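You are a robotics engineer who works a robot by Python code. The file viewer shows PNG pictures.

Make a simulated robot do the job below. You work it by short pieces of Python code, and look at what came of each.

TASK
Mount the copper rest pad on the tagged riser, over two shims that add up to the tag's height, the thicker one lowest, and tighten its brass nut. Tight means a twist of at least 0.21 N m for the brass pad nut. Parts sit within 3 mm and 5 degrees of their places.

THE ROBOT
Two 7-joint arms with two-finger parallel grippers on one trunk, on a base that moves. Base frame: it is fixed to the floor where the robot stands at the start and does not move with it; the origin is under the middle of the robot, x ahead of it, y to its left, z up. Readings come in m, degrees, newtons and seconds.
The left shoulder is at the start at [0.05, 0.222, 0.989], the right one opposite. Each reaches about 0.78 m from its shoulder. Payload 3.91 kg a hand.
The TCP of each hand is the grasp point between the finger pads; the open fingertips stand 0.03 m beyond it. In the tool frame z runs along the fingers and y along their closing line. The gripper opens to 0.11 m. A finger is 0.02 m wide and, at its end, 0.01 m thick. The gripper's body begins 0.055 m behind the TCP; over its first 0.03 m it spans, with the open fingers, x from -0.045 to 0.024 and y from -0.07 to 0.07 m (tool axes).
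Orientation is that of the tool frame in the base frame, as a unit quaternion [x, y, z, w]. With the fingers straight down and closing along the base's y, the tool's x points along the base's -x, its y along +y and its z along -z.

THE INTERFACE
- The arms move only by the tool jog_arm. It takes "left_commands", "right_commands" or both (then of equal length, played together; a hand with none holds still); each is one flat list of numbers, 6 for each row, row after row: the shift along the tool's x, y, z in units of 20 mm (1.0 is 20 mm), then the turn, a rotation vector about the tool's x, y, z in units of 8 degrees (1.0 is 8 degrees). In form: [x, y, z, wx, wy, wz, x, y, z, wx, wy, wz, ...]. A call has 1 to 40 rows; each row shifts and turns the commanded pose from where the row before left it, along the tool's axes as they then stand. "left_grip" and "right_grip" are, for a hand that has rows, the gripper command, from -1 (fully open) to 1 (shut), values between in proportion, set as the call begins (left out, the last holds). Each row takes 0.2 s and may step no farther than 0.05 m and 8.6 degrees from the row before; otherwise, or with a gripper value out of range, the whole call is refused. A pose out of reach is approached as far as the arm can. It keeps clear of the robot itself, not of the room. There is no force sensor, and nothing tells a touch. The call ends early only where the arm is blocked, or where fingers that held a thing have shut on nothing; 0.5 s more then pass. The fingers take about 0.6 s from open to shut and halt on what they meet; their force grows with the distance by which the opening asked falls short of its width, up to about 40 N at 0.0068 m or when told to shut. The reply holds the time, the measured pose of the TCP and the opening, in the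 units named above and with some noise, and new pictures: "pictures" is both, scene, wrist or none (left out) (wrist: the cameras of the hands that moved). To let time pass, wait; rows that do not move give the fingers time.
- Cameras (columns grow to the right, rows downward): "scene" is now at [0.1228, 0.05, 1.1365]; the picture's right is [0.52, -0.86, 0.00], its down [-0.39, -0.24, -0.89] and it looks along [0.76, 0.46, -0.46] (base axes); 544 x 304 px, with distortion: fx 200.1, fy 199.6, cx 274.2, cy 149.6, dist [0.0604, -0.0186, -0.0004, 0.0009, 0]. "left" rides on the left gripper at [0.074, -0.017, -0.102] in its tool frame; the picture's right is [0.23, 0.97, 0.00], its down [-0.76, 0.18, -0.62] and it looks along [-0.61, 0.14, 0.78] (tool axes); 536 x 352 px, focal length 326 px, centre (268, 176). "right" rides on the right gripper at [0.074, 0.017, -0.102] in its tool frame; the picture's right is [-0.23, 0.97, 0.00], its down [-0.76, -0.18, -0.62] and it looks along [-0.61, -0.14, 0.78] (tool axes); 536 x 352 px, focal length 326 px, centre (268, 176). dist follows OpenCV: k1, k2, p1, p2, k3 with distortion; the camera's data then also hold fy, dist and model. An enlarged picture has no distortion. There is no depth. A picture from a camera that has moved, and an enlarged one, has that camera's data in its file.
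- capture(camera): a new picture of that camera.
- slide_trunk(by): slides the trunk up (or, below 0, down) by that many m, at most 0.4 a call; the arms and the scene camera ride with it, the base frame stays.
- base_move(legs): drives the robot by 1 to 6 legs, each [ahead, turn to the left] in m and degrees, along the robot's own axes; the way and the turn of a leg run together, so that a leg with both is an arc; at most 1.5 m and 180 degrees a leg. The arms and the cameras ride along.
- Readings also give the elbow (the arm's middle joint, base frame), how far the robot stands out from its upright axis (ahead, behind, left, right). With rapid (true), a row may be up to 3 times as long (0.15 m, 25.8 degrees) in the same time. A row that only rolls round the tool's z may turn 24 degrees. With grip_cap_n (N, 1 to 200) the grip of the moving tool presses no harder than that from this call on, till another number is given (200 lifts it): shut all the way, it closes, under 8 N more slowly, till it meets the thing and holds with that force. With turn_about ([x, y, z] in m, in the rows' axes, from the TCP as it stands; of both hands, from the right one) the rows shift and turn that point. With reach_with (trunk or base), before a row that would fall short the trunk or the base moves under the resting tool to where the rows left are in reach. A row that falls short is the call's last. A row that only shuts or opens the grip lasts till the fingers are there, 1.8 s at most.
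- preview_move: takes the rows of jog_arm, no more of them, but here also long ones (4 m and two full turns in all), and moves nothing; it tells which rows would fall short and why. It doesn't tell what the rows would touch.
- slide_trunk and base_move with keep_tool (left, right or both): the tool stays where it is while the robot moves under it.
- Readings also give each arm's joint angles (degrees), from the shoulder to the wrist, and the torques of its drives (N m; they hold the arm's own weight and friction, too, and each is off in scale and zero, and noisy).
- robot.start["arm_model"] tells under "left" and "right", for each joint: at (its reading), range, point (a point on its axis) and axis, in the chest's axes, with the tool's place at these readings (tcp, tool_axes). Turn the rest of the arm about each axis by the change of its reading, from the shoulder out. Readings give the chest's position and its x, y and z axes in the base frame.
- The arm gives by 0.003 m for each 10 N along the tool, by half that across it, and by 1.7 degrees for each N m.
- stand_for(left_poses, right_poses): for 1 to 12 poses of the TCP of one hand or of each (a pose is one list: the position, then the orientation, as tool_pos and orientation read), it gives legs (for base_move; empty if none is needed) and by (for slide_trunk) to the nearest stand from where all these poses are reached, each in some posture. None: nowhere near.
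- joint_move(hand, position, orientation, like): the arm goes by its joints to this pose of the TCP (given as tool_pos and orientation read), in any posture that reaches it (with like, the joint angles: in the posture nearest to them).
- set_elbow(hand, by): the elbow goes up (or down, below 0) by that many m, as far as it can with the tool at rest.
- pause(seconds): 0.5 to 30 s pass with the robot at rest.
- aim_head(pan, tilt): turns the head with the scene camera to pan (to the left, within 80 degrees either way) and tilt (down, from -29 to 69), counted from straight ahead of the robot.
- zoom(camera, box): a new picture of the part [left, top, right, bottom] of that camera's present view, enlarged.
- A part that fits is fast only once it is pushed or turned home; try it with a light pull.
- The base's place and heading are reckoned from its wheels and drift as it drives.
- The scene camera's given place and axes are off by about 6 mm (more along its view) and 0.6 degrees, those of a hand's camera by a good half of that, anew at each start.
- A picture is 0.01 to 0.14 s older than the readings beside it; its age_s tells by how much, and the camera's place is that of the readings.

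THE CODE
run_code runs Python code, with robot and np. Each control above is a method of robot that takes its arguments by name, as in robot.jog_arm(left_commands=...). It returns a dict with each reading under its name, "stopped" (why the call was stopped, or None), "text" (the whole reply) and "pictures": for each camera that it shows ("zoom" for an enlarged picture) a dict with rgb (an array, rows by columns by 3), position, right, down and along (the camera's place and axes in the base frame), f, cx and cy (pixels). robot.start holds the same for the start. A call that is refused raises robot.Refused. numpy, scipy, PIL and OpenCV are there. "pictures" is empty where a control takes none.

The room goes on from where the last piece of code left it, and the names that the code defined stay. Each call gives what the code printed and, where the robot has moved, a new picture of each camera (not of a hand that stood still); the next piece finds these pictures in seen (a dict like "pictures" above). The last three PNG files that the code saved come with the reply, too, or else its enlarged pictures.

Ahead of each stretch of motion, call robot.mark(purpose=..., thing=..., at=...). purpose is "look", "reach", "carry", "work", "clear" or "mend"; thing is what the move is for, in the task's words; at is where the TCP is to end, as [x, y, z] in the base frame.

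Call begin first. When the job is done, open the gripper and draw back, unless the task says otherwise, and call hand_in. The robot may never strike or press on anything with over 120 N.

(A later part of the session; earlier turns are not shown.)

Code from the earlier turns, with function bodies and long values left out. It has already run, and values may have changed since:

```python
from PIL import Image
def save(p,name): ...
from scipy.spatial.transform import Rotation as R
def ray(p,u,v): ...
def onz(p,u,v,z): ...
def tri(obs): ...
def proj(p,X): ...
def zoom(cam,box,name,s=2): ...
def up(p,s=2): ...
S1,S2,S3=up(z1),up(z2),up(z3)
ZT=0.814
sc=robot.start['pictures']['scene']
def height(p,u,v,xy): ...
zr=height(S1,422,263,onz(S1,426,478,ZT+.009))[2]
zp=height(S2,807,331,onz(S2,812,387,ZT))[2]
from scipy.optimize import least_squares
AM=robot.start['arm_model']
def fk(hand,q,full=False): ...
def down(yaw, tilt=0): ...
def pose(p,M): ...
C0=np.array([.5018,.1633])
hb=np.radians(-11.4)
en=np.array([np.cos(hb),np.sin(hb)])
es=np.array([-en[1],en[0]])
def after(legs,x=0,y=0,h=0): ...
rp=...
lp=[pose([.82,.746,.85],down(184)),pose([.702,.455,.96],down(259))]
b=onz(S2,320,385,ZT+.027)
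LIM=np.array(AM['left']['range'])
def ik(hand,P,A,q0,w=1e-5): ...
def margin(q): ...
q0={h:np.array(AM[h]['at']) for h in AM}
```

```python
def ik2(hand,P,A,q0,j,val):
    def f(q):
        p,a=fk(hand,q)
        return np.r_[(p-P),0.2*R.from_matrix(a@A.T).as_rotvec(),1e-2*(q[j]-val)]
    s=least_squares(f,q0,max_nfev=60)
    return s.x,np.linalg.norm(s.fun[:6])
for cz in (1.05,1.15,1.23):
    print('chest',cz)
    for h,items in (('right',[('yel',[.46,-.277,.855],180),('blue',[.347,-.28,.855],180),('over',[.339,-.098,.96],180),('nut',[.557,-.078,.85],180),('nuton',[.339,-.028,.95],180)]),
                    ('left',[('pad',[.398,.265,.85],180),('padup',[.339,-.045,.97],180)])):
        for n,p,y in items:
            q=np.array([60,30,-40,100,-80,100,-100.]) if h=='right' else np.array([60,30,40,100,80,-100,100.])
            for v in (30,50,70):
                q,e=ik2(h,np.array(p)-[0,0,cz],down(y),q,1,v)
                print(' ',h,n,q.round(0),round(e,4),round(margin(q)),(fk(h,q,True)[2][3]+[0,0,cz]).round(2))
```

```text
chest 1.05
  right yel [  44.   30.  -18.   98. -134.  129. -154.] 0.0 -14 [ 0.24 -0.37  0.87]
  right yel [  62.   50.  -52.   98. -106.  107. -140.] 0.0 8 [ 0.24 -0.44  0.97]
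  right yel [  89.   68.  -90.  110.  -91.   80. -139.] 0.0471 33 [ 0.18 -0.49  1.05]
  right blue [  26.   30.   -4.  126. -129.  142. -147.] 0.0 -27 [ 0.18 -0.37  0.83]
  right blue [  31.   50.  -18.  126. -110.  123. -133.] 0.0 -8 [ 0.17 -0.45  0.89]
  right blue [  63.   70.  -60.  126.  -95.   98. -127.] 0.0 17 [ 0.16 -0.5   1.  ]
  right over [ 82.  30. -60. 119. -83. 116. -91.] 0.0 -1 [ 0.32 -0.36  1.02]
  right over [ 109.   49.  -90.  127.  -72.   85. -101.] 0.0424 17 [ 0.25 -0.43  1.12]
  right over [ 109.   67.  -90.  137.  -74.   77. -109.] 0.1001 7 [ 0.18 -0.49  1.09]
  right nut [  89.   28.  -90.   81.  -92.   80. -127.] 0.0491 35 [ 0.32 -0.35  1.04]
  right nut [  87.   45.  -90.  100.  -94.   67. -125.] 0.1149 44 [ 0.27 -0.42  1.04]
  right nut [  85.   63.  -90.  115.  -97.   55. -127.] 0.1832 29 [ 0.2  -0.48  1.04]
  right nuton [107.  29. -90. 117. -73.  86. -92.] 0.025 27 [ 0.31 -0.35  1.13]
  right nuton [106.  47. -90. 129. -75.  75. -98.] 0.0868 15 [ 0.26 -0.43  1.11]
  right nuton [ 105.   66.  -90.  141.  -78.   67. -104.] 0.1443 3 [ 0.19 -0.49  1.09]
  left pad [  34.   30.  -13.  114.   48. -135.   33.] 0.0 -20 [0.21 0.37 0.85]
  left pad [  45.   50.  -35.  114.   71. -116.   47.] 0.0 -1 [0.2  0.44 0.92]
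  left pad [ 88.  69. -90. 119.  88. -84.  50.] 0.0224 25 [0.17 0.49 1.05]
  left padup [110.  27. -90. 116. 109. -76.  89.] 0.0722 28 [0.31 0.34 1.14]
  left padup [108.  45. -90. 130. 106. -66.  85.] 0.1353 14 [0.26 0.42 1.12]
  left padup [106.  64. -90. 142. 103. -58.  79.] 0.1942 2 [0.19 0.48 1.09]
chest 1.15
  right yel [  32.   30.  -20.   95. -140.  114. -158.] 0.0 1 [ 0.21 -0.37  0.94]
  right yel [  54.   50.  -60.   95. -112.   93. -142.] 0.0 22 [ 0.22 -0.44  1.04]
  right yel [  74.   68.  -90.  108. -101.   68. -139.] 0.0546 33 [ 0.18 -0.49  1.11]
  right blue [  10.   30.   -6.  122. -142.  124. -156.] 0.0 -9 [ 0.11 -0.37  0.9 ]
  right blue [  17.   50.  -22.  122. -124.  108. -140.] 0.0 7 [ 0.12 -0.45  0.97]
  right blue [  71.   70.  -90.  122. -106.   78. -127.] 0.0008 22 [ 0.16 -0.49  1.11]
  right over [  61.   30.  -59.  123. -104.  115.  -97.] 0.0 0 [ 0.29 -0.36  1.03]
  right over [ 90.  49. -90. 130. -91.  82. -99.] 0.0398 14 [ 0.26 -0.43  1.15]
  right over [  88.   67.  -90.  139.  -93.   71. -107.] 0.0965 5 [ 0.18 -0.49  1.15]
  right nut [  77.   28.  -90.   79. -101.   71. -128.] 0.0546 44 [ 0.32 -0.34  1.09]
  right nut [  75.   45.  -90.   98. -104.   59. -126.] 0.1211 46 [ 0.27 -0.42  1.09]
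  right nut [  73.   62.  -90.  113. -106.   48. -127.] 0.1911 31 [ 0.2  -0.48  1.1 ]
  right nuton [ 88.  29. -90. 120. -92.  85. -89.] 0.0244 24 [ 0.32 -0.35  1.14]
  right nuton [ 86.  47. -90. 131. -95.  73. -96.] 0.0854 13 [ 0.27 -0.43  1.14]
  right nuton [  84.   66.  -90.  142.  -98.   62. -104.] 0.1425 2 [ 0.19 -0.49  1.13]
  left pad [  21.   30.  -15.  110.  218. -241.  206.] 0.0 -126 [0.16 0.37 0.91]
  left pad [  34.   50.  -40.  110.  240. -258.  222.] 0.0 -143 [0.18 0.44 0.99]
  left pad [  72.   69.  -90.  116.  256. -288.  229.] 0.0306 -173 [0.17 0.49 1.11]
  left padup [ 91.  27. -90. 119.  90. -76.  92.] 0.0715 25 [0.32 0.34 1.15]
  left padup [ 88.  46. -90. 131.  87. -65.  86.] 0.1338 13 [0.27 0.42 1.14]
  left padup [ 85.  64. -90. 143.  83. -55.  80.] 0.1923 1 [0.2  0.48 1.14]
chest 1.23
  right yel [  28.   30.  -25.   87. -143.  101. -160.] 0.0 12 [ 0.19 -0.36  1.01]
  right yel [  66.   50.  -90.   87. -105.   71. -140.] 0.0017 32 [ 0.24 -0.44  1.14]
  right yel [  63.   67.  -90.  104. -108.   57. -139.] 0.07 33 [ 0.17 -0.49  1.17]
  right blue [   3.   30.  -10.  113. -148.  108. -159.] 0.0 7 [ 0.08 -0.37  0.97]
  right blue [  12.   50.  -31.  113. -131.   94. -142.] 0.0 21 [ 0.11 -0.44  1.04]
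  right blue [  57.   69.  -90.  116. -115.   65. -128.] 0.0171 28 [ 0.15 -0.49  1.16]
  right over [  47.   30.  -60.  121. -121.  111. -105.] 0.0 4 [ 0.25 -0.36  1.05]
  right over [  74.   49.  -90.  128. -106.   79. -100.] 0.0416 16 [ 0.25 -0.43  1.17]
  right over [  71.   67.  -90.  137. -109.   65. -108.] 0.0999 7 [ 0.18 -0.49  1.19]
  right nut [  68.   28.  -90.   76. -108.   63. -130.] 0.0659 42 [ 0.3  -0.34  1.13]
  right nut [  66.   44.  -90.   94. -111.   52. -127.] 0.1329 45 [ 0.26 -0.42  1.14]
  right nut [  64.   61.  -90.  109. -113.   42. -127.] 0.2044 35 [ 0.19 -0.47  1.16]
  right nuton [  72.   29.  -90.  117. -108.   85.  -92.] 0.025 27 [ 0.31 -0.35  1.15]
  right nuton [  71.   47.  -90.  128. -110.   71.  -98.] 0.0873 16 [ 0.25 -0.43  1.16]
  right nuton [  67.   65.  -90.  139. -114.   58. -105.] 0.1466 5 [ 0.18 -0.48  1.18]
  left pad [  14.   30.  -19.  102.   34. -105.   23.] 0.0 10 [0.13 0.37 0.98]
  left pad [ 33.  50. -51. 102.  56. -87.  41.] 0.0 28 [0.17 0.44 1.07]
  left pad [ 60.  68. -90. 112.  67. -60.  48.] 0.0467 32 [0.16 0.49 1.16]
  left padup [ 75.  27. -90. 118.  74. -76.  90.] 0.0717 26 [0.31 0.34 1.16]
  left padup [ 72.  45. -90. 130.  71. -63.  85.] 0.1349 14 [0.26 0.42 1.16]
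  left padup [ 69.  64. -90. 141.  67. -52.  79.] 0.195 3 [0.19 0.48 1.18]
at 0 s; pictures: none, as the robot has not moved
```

```python
for cz in (1.14,):
    for n,p,y in [('yel',[.48,-.42,.855],90),('blue',[.367,-.424,.855],90),('over',[.359,-.243,.96],90),('seat',[.359,-.243,.91],90),('pad',[.418,.085,.85],16),('nut',[.577,-.258,.85],180),('nuton',[.359,-.208,.95],180)]:
        q=np.array([60,30,-40,100,-80,100,-100.+180-y])
        for v in (-50,-70,-90):
            q,e=ik2('right',np.array(p)-[0,0,cz],down(y),q,2,v)
            print(' ',n,q.round(0),round(e,4),round(margin(q)),(fk('right',q,True)[2][3]+[0,0,cz]).round(2))
robot.mark(purpose='look',thing='tagged riser',at=[0.3395,-0.0286,1.1672])
r=robot.aim_head(pan=-30,tilt=50);print(r['text'])
Image.fromarray(up(r['pictures']['scene'],2)['rgb']).save('a.png')
print({k:v for k,v in r['pictures']['scene'].items() if k!='rgb'})
```

```text
yel [  52.   57.  -50.   77. -110.   92.  -77.] 0.0 23 [ 0.19 -0.46  1.04]
  yel [  64.   61.  -70.   77. -101.   85.  -75.] 0.0 30 [ 0.2  -0.47  1.08]
  yel [ 78.  62. -90.  77. -93.  78. -75.] 0.0 37 [ 0.2  -0.48  1.11]
  blue [  37.   81.  -50.  105. -100.   80.  -68.] 0.0 35 [ 0.1  -0.51  1.1 ]
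  blue [ 55.  82. -70. 105. -98.  77. -67.] 0.0 38 [ 0.1  -0.51  1.11]
  blue [ 73.  83. -90. 105. -96.  75. -67.] 0.0 39 [ 0.1  -0.52  1.12]
  over [ 58.  58. -50. 124. -97. 109. -31.] 0.0 6 [ 0.2  -0.47  1.06]
  over [ 75.  63. -70. 124. -92.  99. -30.] 0.0 16 [ 0.2  -0.48  1.11]
  over [ 92.  64. -90. 124. -88.  91. -30.] 0.0 20 [ 0.2  -0.48  1.14]
  seat [  49.   58.  -50.  124. -106.  104.  -34.] 0.0 11 [ 0.19 -0.47  1.04]
  seat [  65.   63.  -70.  124. -100.   94.  -31.] 0.0 20 [ 0.19 -0.48  1.08]
  seat [ 83.  64. -90. 124. -96.  86. -30.] 0.0 20 [ 0.2  -0.48  1.12]
  pad [  45.  -13.  -50.   75. -152.  112.   41.] 0.0 3 [ 0.26 -0.14  0.95]
  pad [  60.   -5.  -70.   75. -126.  101.   55.] 0.0 14 [ 0.31 -0.18  1.  ]
  pad [  75.   -2.  -90.   75. -105.   87.   61.] 0.0 21 [ 0.34 -0.19  1.06]
  nut [  62.   25.  -50.   55. -126.   96. -161.] 0.0 11 [ 0.3  -0.34  1.02]
  nut [  70.   30.  -70.   55. -110.   88. -157.] 0.0 15 [ 0.3  -0.35  1.06]
  nut [  79.   31.  -90.   55.  -94.   80. -155.] 0.0 17 [ 0.31 -0.36  1.09]
  nuton [  56.   50.  -50.  124. -101.  112. -116.] 0.0 3 [ 0.22 -0.44  1.04]
  nuton [  73.   56.  -70.  124.  -95.  100. -114.] 0.0 15 [ 0.22 -0.46  1.09]
  nuton [  90.   58.  -90.  124.  -90.   90. -114.] 0.0 20 [ 0.23 -0.46  1.14]
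t: 1.7
left_tool_pos: [0.2992, 0.3731, 1.1857]
left_orientation: [0.0, 1.0, 0.001, 0.0]
left_width: 0.1099
left_joint angles: [5.5, 145.7, 15.5, 76.6, 145.3, -115.2, 5.4]
left_joint torques: [5.19, 5.38, 2.89, -3.45, -0.04, 0.02, 0.07]
left_elbow: [0.044, 0.3864, 1.2399]
right_tool_pos: [0.3395, -0.0286, 1.1672]
right_orientation: [0.0, 1.0, 0.001, -0.001]
right_width: 0.1098
right_joint angles: [141.9, 11.1, -90.2, 68.2, -43.0, 115.2, -111.9]
right_joint torques: [6.46, 1.4, 3.33, -3.78, 0.08, 0.06, 0.01]
right_elbow: [0.2313, -0.2588, 1.2233]
trunk travel left (down, up): [-0.231, 0.251]
robot x, y, heading: [0.0016, 0.0018, 0.0]
stands out: [0.385, 0.293, 0.452, 0.321]
chest position: [-0.0001, -0.0011, 0.9902]
chest axes: [[1.0, 0.0, 0.0], [0.0, 1.0, 0.0], [0.0, 0.0, 1.0]]
head pan, tilt: [-29.9, 50.1]
{'position': array([ 0.1099, -0.0402,  1.1005]), 'right': array([-0.4987, -0.8668,  0.    ]), 'down': array([-0.6647,  0.3824, -0.6418]), 'along': array([ 0.5563, -0.3201, -0.7668]), 'f': 200.1, 'cx': 274.2, 'cy': 149.6, 'fy': 199.6, 'dist': array([ 0.0604, -0.0186, -0.0004,  0.0009,  0.    ]), 'model': 'radial', 'age_s': 0.068}
at 2 s; pictures: scene, a.png
```

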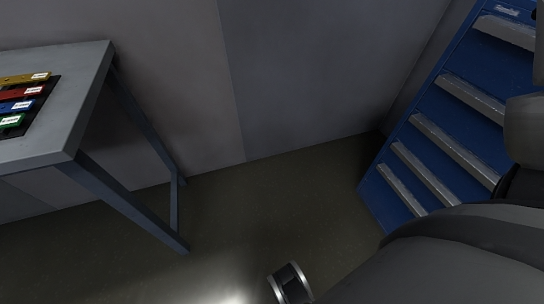

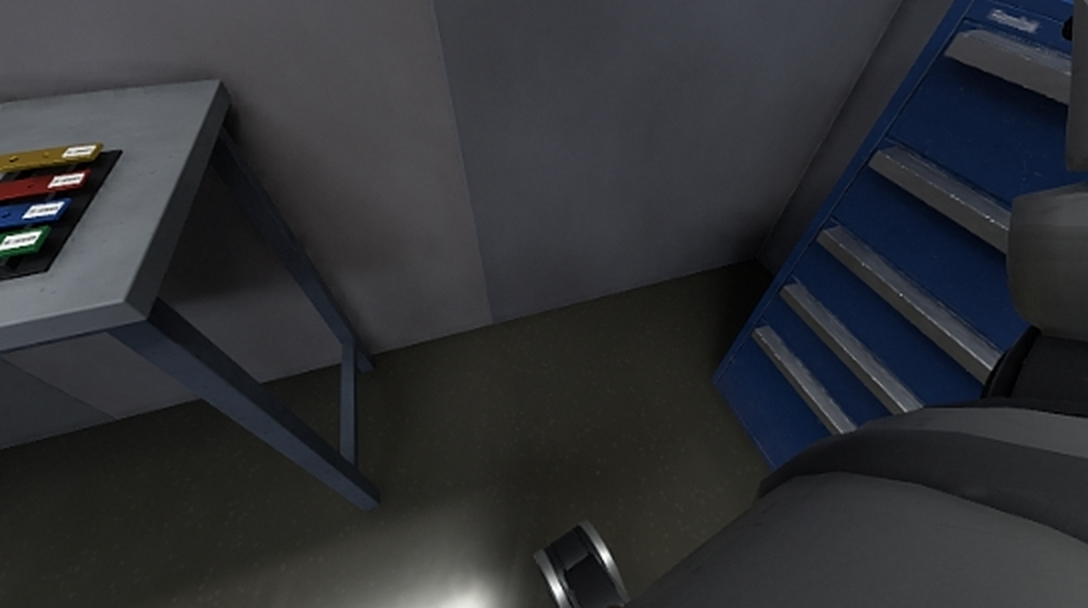

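```python
p=up(r['pictures']['scene'],2)
for n,(u,v,z) in dict(wheel_l=(537,553,.1),wheel_r=(586,522,.1),wheel_r2=(586,522,.075),leg=(380,501,0),leg2=(366,511,0),cab=(714,381,0),cab2=(775,466,0),corner=(124,302,ZT),corner_b=(219,79,ZT)).items(): print(n,onz(p,u,v,z))
p3=up(sc,3)
print('midleg',onz(p3,522,597,0))
G=C0-0.22*en+0.55*es;print(G,np.degrees(np.arctan2(G[1],G[0])),np.linalg.norm(G))
u=G/np.linalg.norm(G);L=onz(p,380,501,0)[:2];print('leg clearance',u[1]*L[0]-u[0]*L[1], u[1]*C0[0]-u[0]*C0[1])
L=onz(p,366,511,0)[:2];print('leg clearance',u[1]*L[0]-u[0]*L[1])
```

```text
wheel_l [ 0.245  -0.0888  0.1   ]
wheel_r [ 0.2412 -0.2096  0.1   ]
wheel_r2 [ 0.2445 -0.2139  0.075 ]
leg [0.5507 0.1909 0.    ]
leg2 [0.5457 0.2256 0.    ]
cab [ 0.3793 -0.7725  0.    ]
cab2 [ 0.122  -0.7277  0.    ]
corner [0.5045 0.1706 0.814 ]
corner_b [0.9895 0.071  0.814 ]
midleg [0.8208 1.451  0.    ]
[0.3949 0.7459] 62.105982617413275 0.8439935911330203
leg clearance 0.3974504431034879 0.3671002394813447
leg clearance 0.37679183429626145
at 2 s; pictures: none, as the robot has not moved
```

```python
robot.mark(purpose='reach',thing='5 mm shim',at=[0.781,0.236,0.855])
r=robot.base_move(legs=[[0,62.1],[0.844,0],[0,-73.5]]);print(r['stopped'],r['robot x, y, heading'])
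if not r['stopped']:
    r=robot.slide_trunk(by=0.10)
print(r['text'])
```

```text
None [0.3874, 0.7521, -11.5]
t: 14.0
left_tool_pos: [0.7529, 1.0562, 1.2854]
left_orientation: [0.101, 0.995, 0.0, 0.0]
left_width: 0.1099
left_joint angles: [5.6, 145.6, 15.5, 76.9, 145.3, -115.0, 5.6]
left_joint torques: [4.63, 6.02, 3.16, -3.95, 0.07, -0.09, 0.02]
left_elbow: [0.5044, 1.1218, 1.3411]
right_tool_pos: [0.7138, 0.653, 1.2665]
right_orientation: [0.102, 0.995, 0.0, -0.001]
right_width: 0.1098
right_joint angles: [141.6, 11.3, -89.9, 68.5, -43.2, 115.2, -111.6]
right_joint torques: [7.21, 0.92, 3.47, -4.03, 0.12, 0.15, -0.01]
right_elbow: [0.5619, 0.4472, 1.3205]
trunk travel left (down, up): [-0.331, 0.151]
robot x, y, heading: [0.3874, 0.7521, -11.5]
stands out: [0.386, 0.293, 0.453, 0.322]
chest position: [0.3852, 0.7517, 1.0897]
chest axes: [[0.9795, -0.2015, -0.0002], [0.2015, 0.9795, -0.0001], [0.0002, 0.0, 1.0]]
head pan, tilt: [-29.9, 50.1]
at 14 s; pictures: scene, right, left
```

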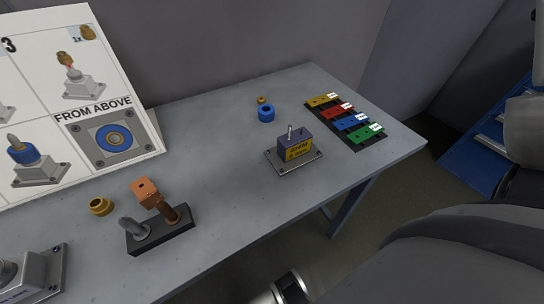

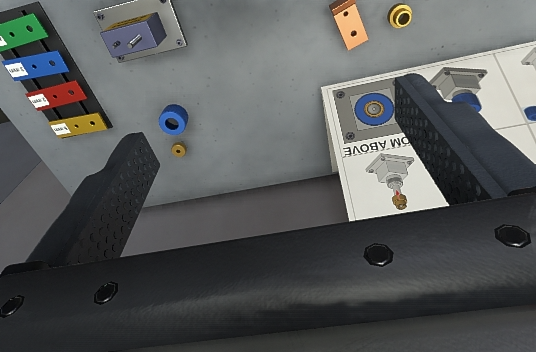

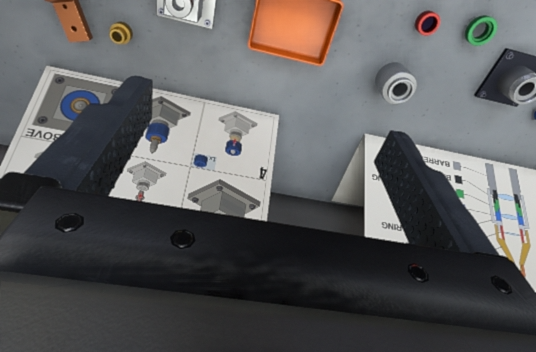

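```python
state=r
A_ris=zoom('scene',[250,120,340,180],'a.png')
A_rack=zoom('scene',[295,88,400,156],'b.png')
A_pad=zoom('scene',[85,170,205,260],'c.png')
print({k:v for k,v in A_ris.items() if k!='rgb'})
rr=robot.capture(camera='right');print(rr['text']);print(rr.keys())
```

```text
{'position': array([0.4856, 0.69  , 1.2006]), 'right': array([-0.6632, -0.7485,  0.0001]), 'down': array([-0.5741,  0.5086, -0.6417]), 'along': array([ 0.4802, -0.4256, -0.7669]), 'f': 2047.6, 'cx': 333.7, 'cy': 303.1, 'age_s': 0.089}
taken
dict_keys(['stopped', 'text', 'taken', 'pictures'])
at 14 s; pictures: a.png, b.png, c.png
```

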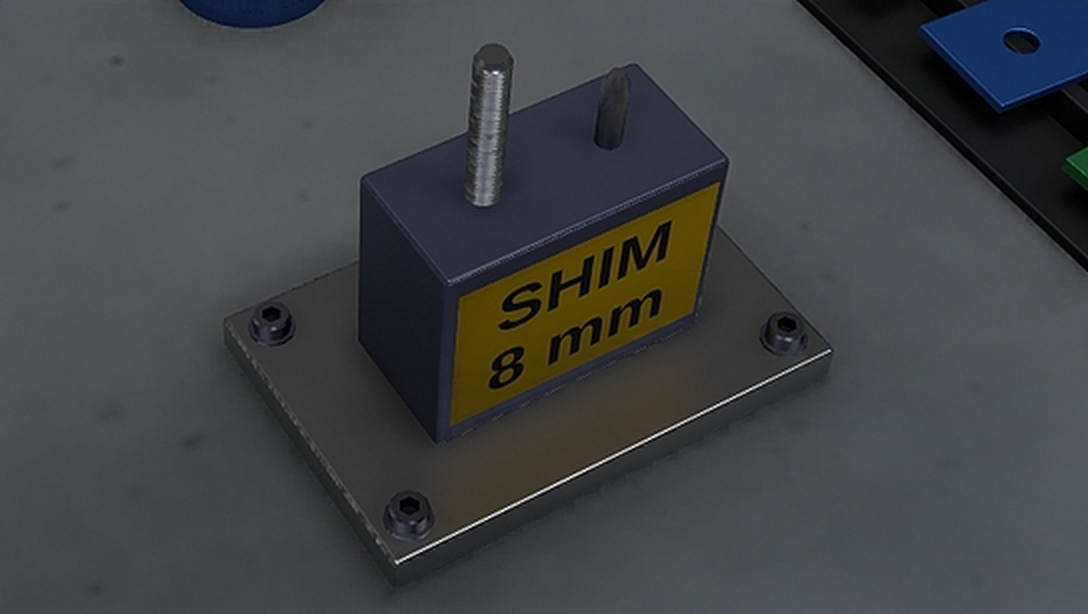

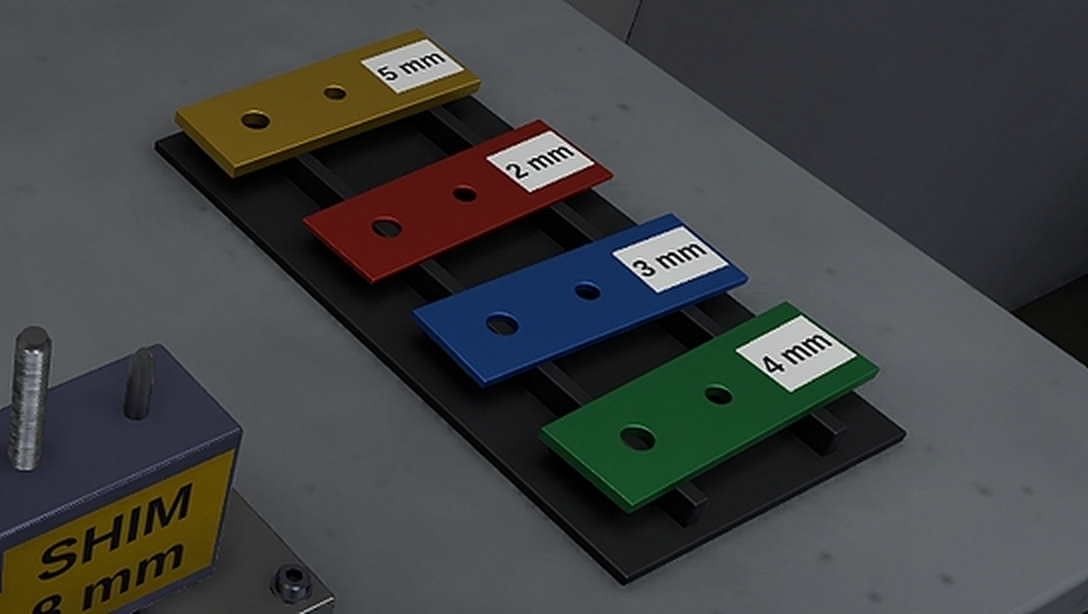

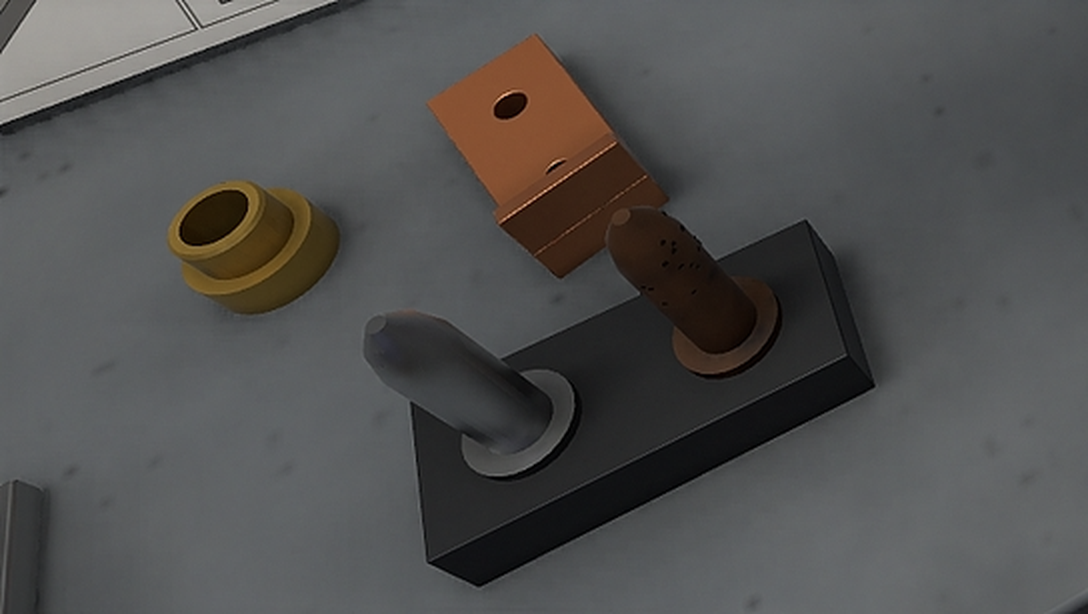

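```python
B_ris=zoom('right',[88,0,192,68],'a.png')
B_rack=zoom('right',[0,40,135,145],'b.png')
B_pad=zoom('right',[315,0,415,62],'c.png')
print({k:v for k,v in B_ris.items() if k!='rgb'})
```

```text
{'position': array([0.6445, 0.6858, 1.3687]), 'right': array([ 0.4191,  0.9079, -0.0005]), 'down': array([ 0.7108, -0.3278,  0.6224]), 'along': array([ 0.565 , -0.2612, -0.7826]), 'f': 3354.6, 'cx': 1855.9, 'cy': 1814.7, 'age_s': 0.081}
at 14 s; pictures: a.png, b.png, c.png
```

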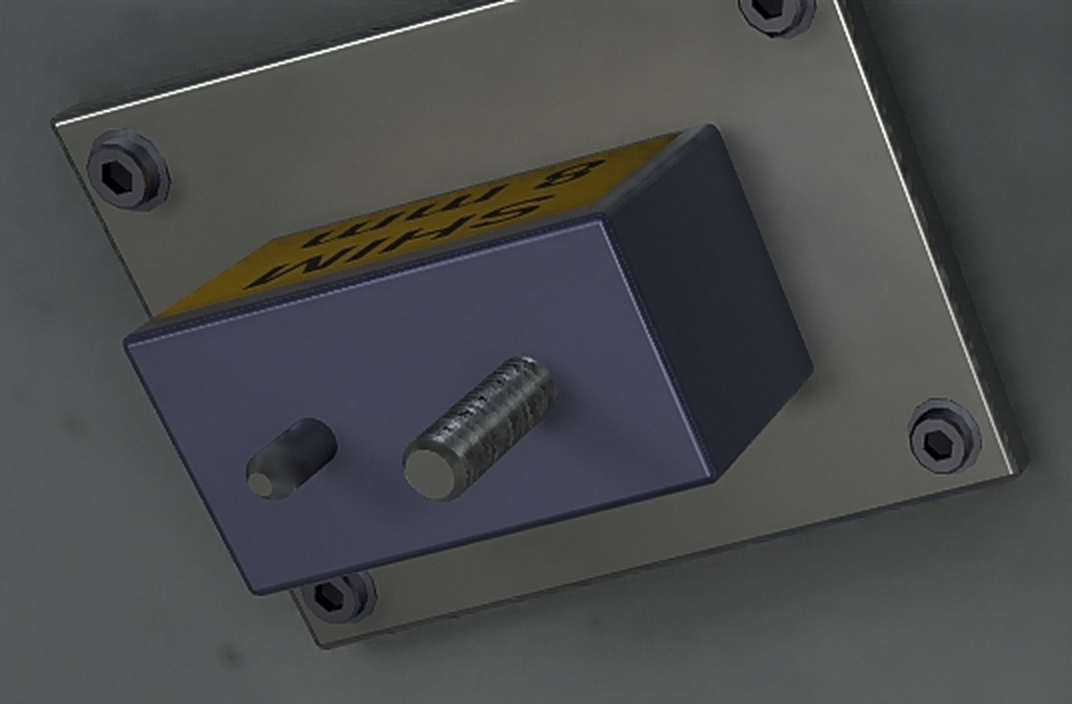

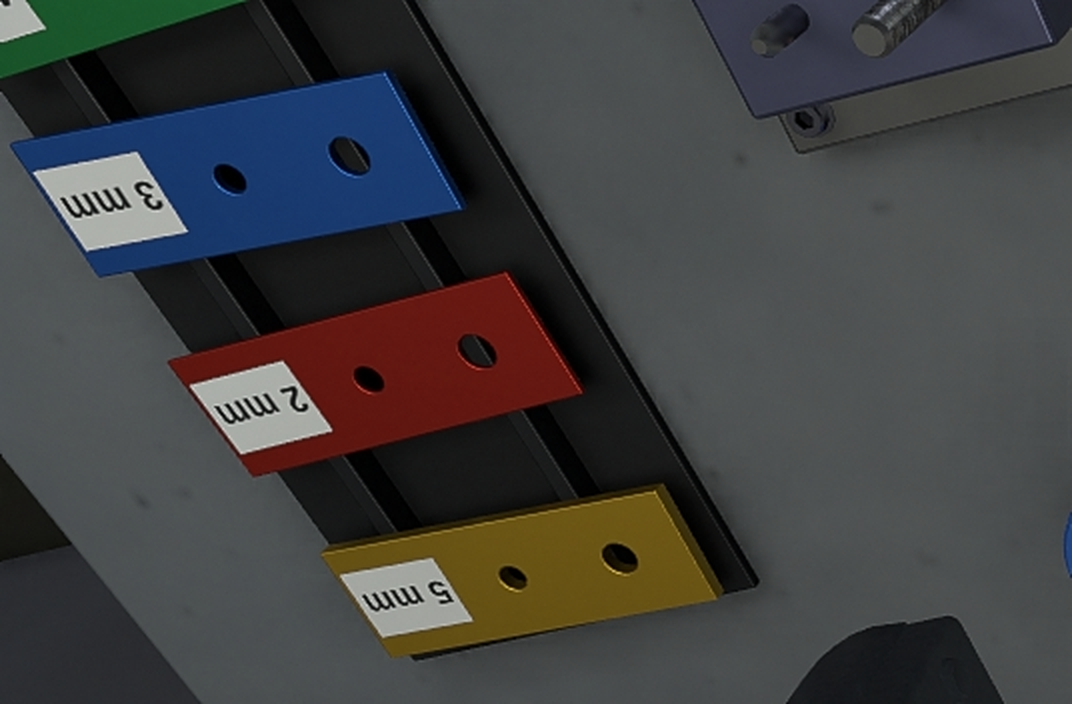

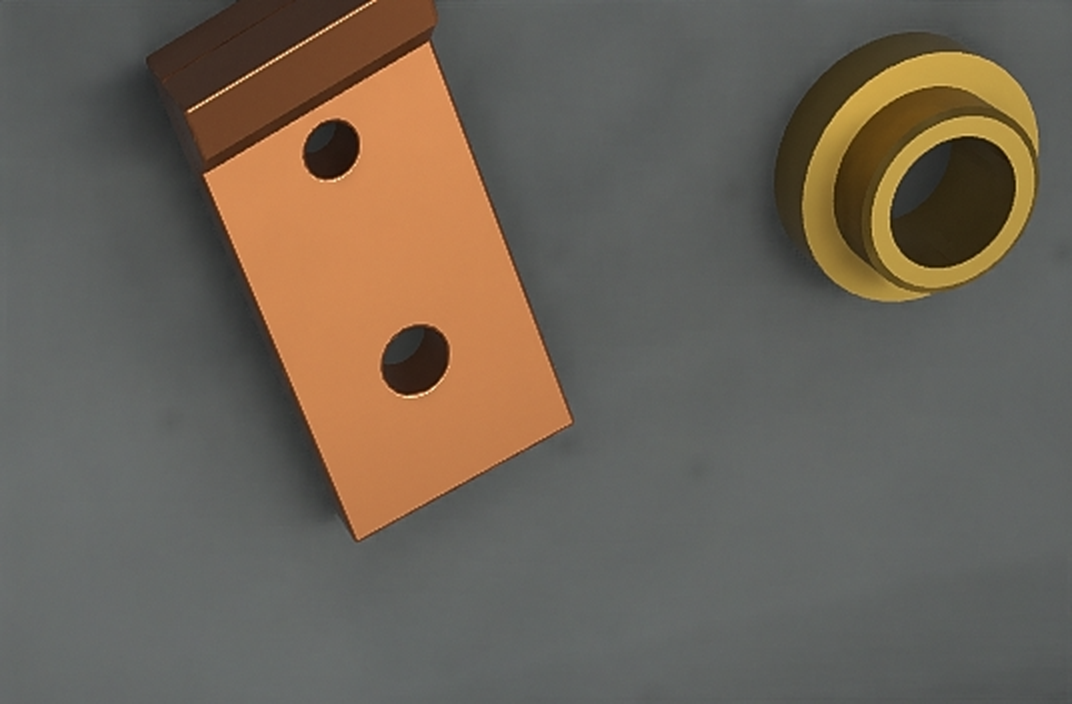

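```python
OBS=[]
def add(p,cam,view,**pts):
    for n,(u,v) in pts.items(): OBS.append(dict(p={k:x for k,x in p.items() if k!='rgb'},cam=cam,view=view,n=n,u=u,v=v))
add(A_ris,'scene','A',stud=(493,54),pin=(619,71),r_fl=(447,284),r_fr=(729,158),r_br=(634,63),r_bl=(361,177),s_fr=(787,325),s_fl=(409,506),s_bl=(270,317),p_fr=(832,349),p_fl=(396,565),p_bl=(224,320))
add(A_rack,'scene','A',y_big=(255,120),y_sm=(335,93),b_big=(502,323),b_sm=(587,291),rd_big=(386.5,226.5),rd_sm=(464.5,193.5),g_big=(637.5,436.5),g_sm=(718.5,393.5),
    y_bl=(175,113),y_fl=(233,168),y_fr=(481,81),y_br=(417,29),b_bl=(412,313),b_fl=(484,382),b_fr=(748,276),b_br=(669,213),rd_bl=(302,218),rd_fl=(370,280),rd_fr=(613,174),rd_br=(538,119),k_bl=(154,142),k_fl=(626,579),k_fr=(906,432))
add(A_pad,'scene','A',pad_big=(510.5,105),pad_l=(427,103),pad_r=(535,33),brass=(214,217),tip1=(621,217),tip2=(376,325))
add(B_ris,'right','B',stud=(430,474),pin=(260,485),r_fl=(604,219),r_fr=(124,343),r_br=(254,595),r_bl=(712,482),s_fr=(116,177),s_bl=(938,446),s_br=(328,599),p_fr=(53,124),p_bl=(1013,476),p_br=(322,649))
add(B_rack,'right','B',y_big=(619.5,558),y_sm=(513,578),b_big=(349.5,157),b_sm=(230,179),rd_big=(477,351),rd_sm=(368.5,380),
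    y_bl=(718,599),y_fl=(659,490),y_fr=(321,552),y_br=(393,658),b_bl=(461,209),b_fl=(386,73),b_fr=(10,145),b_br=(101,277),rd_bl=(580,393),rd_fl=(505,274),rd_fr=(167,362),rd_br=(254,477),k_bl=(755,586))
add(B_pad,'right','B',pad_big=(415.5,361),pad_sm=(331.5,150.5),pad_l=(573,422),pad_r=(358,541),brass=(953,202))
from collections import defaultdict
by=defaultdict(list)
for o in OBS: by[o['n']].append((o['p'],o['u'],o['v']))
for n,l in by.items():
    if len(l)>1: X,e=tri(l);print(n,X,np.round(e[0],4), '| scene only', onz(*l[0],X[2]))
def cur(r=None):
    r=r or state
    return np.array(r['right_tool_pos']),R.from_quat(r['right_orientation']).as_matrix()
def rows_for(poses,start):
    p,M=start;out=[]
    for q,N in poses:
        out+=list(M.T@(q-p)/0.02)+list(np.degrees(R.from_matrix(M.T@N).as_rotvec())/8)
        p,M=q,N
    return [float(x) for x in out]
def line(a,b,n,ease=True):
    out=[];rv=R.from_matrix(a[1].T@b[1]).as_rotvec()
    for i in range(1,n+1):
        t=i/n
        if ease: t=0.5*t+0.5*(1-np.cos(np.pi*t))/2
        out.append((a[0]+(np.array(b[0])-a[0])*t,a[1]@R.from_rotvec(rv*t).as_matrix()))
    return out
a=cur();b=(np.array([.78,.245,.92]),down(76))
print(robot.preview_move(right_commands=rows_for(line(a,b,16),a))['text'])
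```

```text
stud [0.6904 0.4624 0.9171] 0.0026 | scene only [0.6907 0.4654 0.9171]
pin [0.6839 0.4295 0.896 ] 0.0023 | scene only [0.6843 0.4322 0.896 ]
r_fl [0.6777 0.4849 0.8744] 0.0026 | scene only [0.678  0.4877 0.8744]
r_fr [0.6626 0.4136 0.8746] 0.0022 | scene only [0.6631 0.4161 0.8746]
r_br [0.6976 0.4063 0.8743] 0.0025 | scene only [0.698  0.4093 0.8743]
r_bl [0.7124 0.4774 0.8746] 0.003 | scene only [0.7127 0.4807 0.8746]
s_fr [0.6458 0.3994 0.8203] 0.0024 | scene only [0.6465 0.402  0.8203]
s_bl [0.73   0.4902 0.8208] 0.0031 | scene only [0.7303 0.4936 0.8208]
p_fr [0.6362 0.3928 0.8145] 0.0022 | scene only [0.6368 0.3953 0.8145]
p_bl [0.7395 0.4969 0.8164] 0.0032 | scene only [0.7398 0.5003 0.8164]
y_big [0.7828 0.2595 0.8255] 0.0027 | scene only [0.7831 0.2629 0.8255]
y_sm [0.7753 0.2266 0.8246] 0.0025 | scene only [0.7756 0.2298 0.8246]
b_big [0.6679 0.2777 0.8229] 0.0021 | scene only [0.6685 0.2802 0.8229]
b_sm [0.6594 0.2454 0.8224] 0.002 | scene only [0.66   0.248  0.8224]
rd_big [0.72   0.2676 0.8227] 0.0023 | scene only [0.7205 0.2704 0.8227]
rd_sm [0.7142 0.2341 0.8217] 0.0023 | scene only [0.7147 0.237  0.8217]
y_bl [0.8055 0.2739 0.8231] 0.0029 | scene only [0.8057 0.2776 0.8231]
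y_fl [0.7712 0.2838 0.8245] 0.0024 | scene only [0.7715 0.2868 0.8245]
y_fr [0.7464 0.1831 0.8242] 0.0022 | scene only [0.7468 0.1861 0.8242]
y_br [0.7808 0.1741 0.824 ] 0.0024 | scene only [0.7812 0.1775 0.824 ]
b_bl [0.6898 0.2921 0.8211] 0.0026 | scene only [0.6904 0.2952 0.8211]
b_fl [0.6566 0.3013 0.8216] 0.0021 | scene only [0.6572 0.3039 0.8216]
b_fr [0.6301 0.2023 0.8224] 0.0018 | scene only [0.6308 0.2046 0.8224]
b_br [0.6639 0.1936 0.8222] 0.002 | scene only [0.6645 0.1962 0.8222]
rd_bl [0.7407 0.2841 0.8227] 0.0027 | scene only [0.7411 0.2875 0.8227]
rd_fl [0.7075 0.2904 0.822 ] 0.0029 | scene only [0.7081 0.2939 0.822 ]
rd_fr [0.6879 0.1888 0.8214] 0.0021 | scene only [0.6885 0.1917 0.8214]
rd_br [0.7221 0.1825 0.8215] 0.0023 | scene only [0.7226 0.1856 0.8215]
k_bl [0.8106 0.2765 0.8094] 0.0031 | scene only [0.8109 0.2803 0.8094]
pad_big [0.8319 0.7512 0.8256] 0.0029 | scene only [0.8318 0.7542 0.8256]
pad_l [0.8504 0.7703 0.8249] 0.003 | scene only [0.8503 0.7733 0.8249]
pad_r [0.8537 0.7362 0.8255] 0.0029 | scene only [0.8536 0.7391 0.8255]
brass [0.838  0.8236 0.839 ] 0.0028 | scene only [0.8379 0.8266 0.839 ]
every row is in reach
at 14 s; pictures: scene
```

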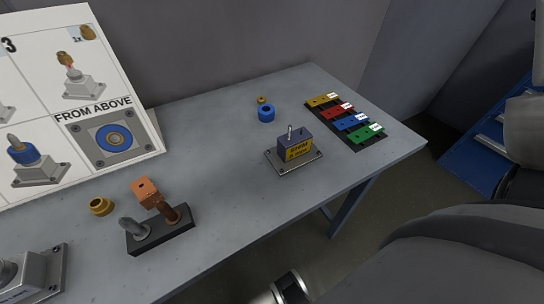

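```python
def gv(w): return float(np.clip(1-2*w/0.11,-1,1))
CMD=cur();LOG=[]
def yawof(M): return np.degrees(np.arctan2(M[1,0],M[0,0]))
def show(r):
    p,M=cur(r)
    print('t',r['t'],'stop',r['stopped'],'p',p,'yaw %.2f'%yawof(M),'z',M[:,2],'w',r['right_width'],'\n  err',(p-CMD[0])*1000,'q',r['right_joint angles'],'tau',r['right_joint torques'],'chest',r['chest position'])
def go(poses,w=None,quiet=False,**kw):
    global CMD,state
    if w is not None: kw['right_grip']=gv(w)
    r=robot.jog_arm(right_commands=rows_for(poses,CMD),**kw)
    CMD=poses[-1];state=r;LOG.append((CMD,{k:v for k,v in r.items() if k!='pictures'}))
    if not quiet or r['stopped']: show(r)
    return r
def bez(ctrl,M0,M1,n,r0=0,r1=1):
    from math import comb
    ctrl=np.array(ctrl,float);k=len(ctrl)-1
    T=np.linspace(0,1,400);B=sum(comb(k,i)*np.outer(T**i*(1-T)**(k-i),ctrl[i]) for i in range(k+1))
    S=np.r_[0,np.cumsum(np.linalg.norm(np.diff(B,axis=0),axis=1))];S/=S[-1]
    rv=R.from_matrix(M0.T@M1).as_rotvec();out=[]
    for i in range(1,n+1):
        t=i/n;t=0.4*t+0.6*(1-np.cos(np.pi*t))/2
        out.append((np.array([np.interp(t,S,B[:,j]) for j in range(3)]),M0@R.from_rotvec(rv*np.clip((t-r0)/(r1-r0),0,1)).as_matrix()))
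    return out
robot.mark(purpose='reach',thing='5 mm shim',at=[0.777,0.232,0.852])
r=go(bez([CMD[0],[.777,.232,1.05],[.777,.232,.925]],CMD[1],down(76),18),w=0.042)
print(r['text'])
```

```text
t 18.0 stop None p [0.7759 0.2355 0.9265] yaw 75.87 z [ 0.0016  0.0012 -1.    ] w 0.0423 
  err [-1.1  3.5  1.5] q [113.8, 60.4, -120.8, 77.0, -76.4, 83.1, -74.8] tau [8.21, -2.31, 5.3, -1.07, 0.08, 0.03, 0.04] chest [0.385, 0.7517, 1.0897]
t: 18.0
left_tool_pos: [0.7527, 1.0559, 1.2859]
left_orientation: [0.101, 0.995, 0.0, 0.0]
left_width: 0.1099
left_joint angles: [5.6, 145.6, 15.5, 76.8, 145.3, -115.1, 5.5]
left_joint torques: [5.5, 4.94, 2.73, -3.6, -0.02, -0.01, 0.07]
left_elbow: [0.5081, 1.1214, 1.3376]
right_tool_pos: [0.7759, 0.2355, 0.9265]
right_orientation: [0.789, 0.615, 0.001, 0.0]
right_width: 0.0423
right_joint angles: [113.8, 60.4, -120.8, 77.0, -76.4, 83.1, -74.8]
right_joint torques: [8.21, -2.31, 5.3, -1.07, 0.08, 0.03, 0.04]
right_elbow: [0.4896, 0.2492, 1.1451]
right joints allow a turn about the tool's z of: [250.0, -90.0]
trunk travel left (down, up): [-0.331, 0.151]
robot x, y, heading: [0.3874, 0.7521, -11.5]
stands out: [0.543, 0.293, 0.452, 0.538]
chest position: [0.385, 0.7517, 1.0897]
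chest axes: [[0.9795, -0.2015, 0.0001], [0.2015, 0.9795, 0.0], [-0.0001, 0.0, 1.0]]
head pan, tilt: [-29.9, 50.1]
at 18 s; pictures: scene, right
```

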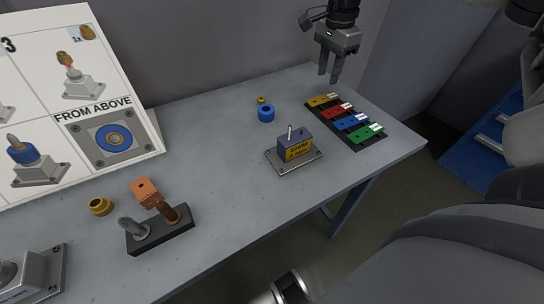

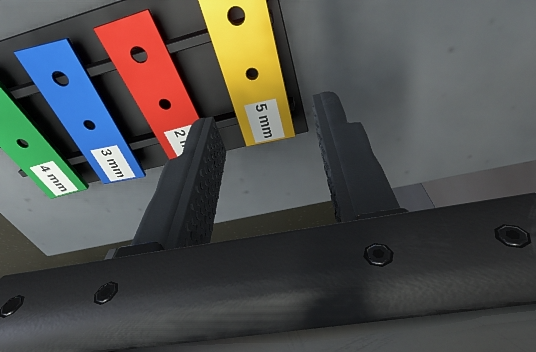

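```python
C1=zoom('right',[180,0,400,155],'a.png')
C2=zoom('right',[0,0,240,205],'b.png')
C3=zoom('scene',[298,55,362,112],'c.png')
for z in (C1,C2,C3): print({k:v for k,v in z.items() if k!='rgb'})
for i in range(4):
    p=robot.capture(camera='right')['pictures']['right'];print(p['position'],p['right'],p['along'])
```

```text
{'position': array([0.8114, 0.3009, 1.0287]), 'right': array([ 0.8887, -0.4585,  0.0012]), 'down': array([-0.36  , -0.6961,  0.6212]), 'along': array([-0.284 , -0.5524, -0.7838]), 'f': 1478.2, 'cx': 436.5, 'cy': 799.9, 'age_s': 0.082}
{'position': array([0.8114, 0.3009, 1.0287]), 'right': array([ 0.8887, -0.4585,  0.0012]), 'down': array([-0.36  , -0.6961,  0.6212]), 'along': array([-0.284 , -0.5524, -0.7838]), 'f': 1117.6, 'cx': 920.9, 'cy': 604.9, 'age_s': 0.082}
{'position': array([0.4853, 0.69  , 1.2005]), 'right': array([-0.6632, -0.7484,  0.    ]), 'down': array([-0.5739,  0.5086, -0.6419]), 'along': array([ 0.4804, -0.4257, -0.7668]), 'f': 2183.0, 'cx': -56.1, 'cy': 1020.7, 'age_s': 0.091}
[0.8114 0.3009 1.0287] [ 0.8887 -0.4585  0.0012] [-0.284  -0.5524 -0.7838]
[0.8114 0.3009 1.0287] [ 0.8887 -0.4585  0.0012] [-0.284  -0.5524 -0.7838]
[0.8114 0.3009 1.0287] [ 0.8887 -0.4585  0.0012] [-0.284  -0.5524 -0.7838]
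[0.8114 0.3009 1.0287] [ 0.8887 -0.4585  0.0012] [-0.284  -0.5524 -0.7838]
at 18 s; pictures: a.png, b.png, c.png
```

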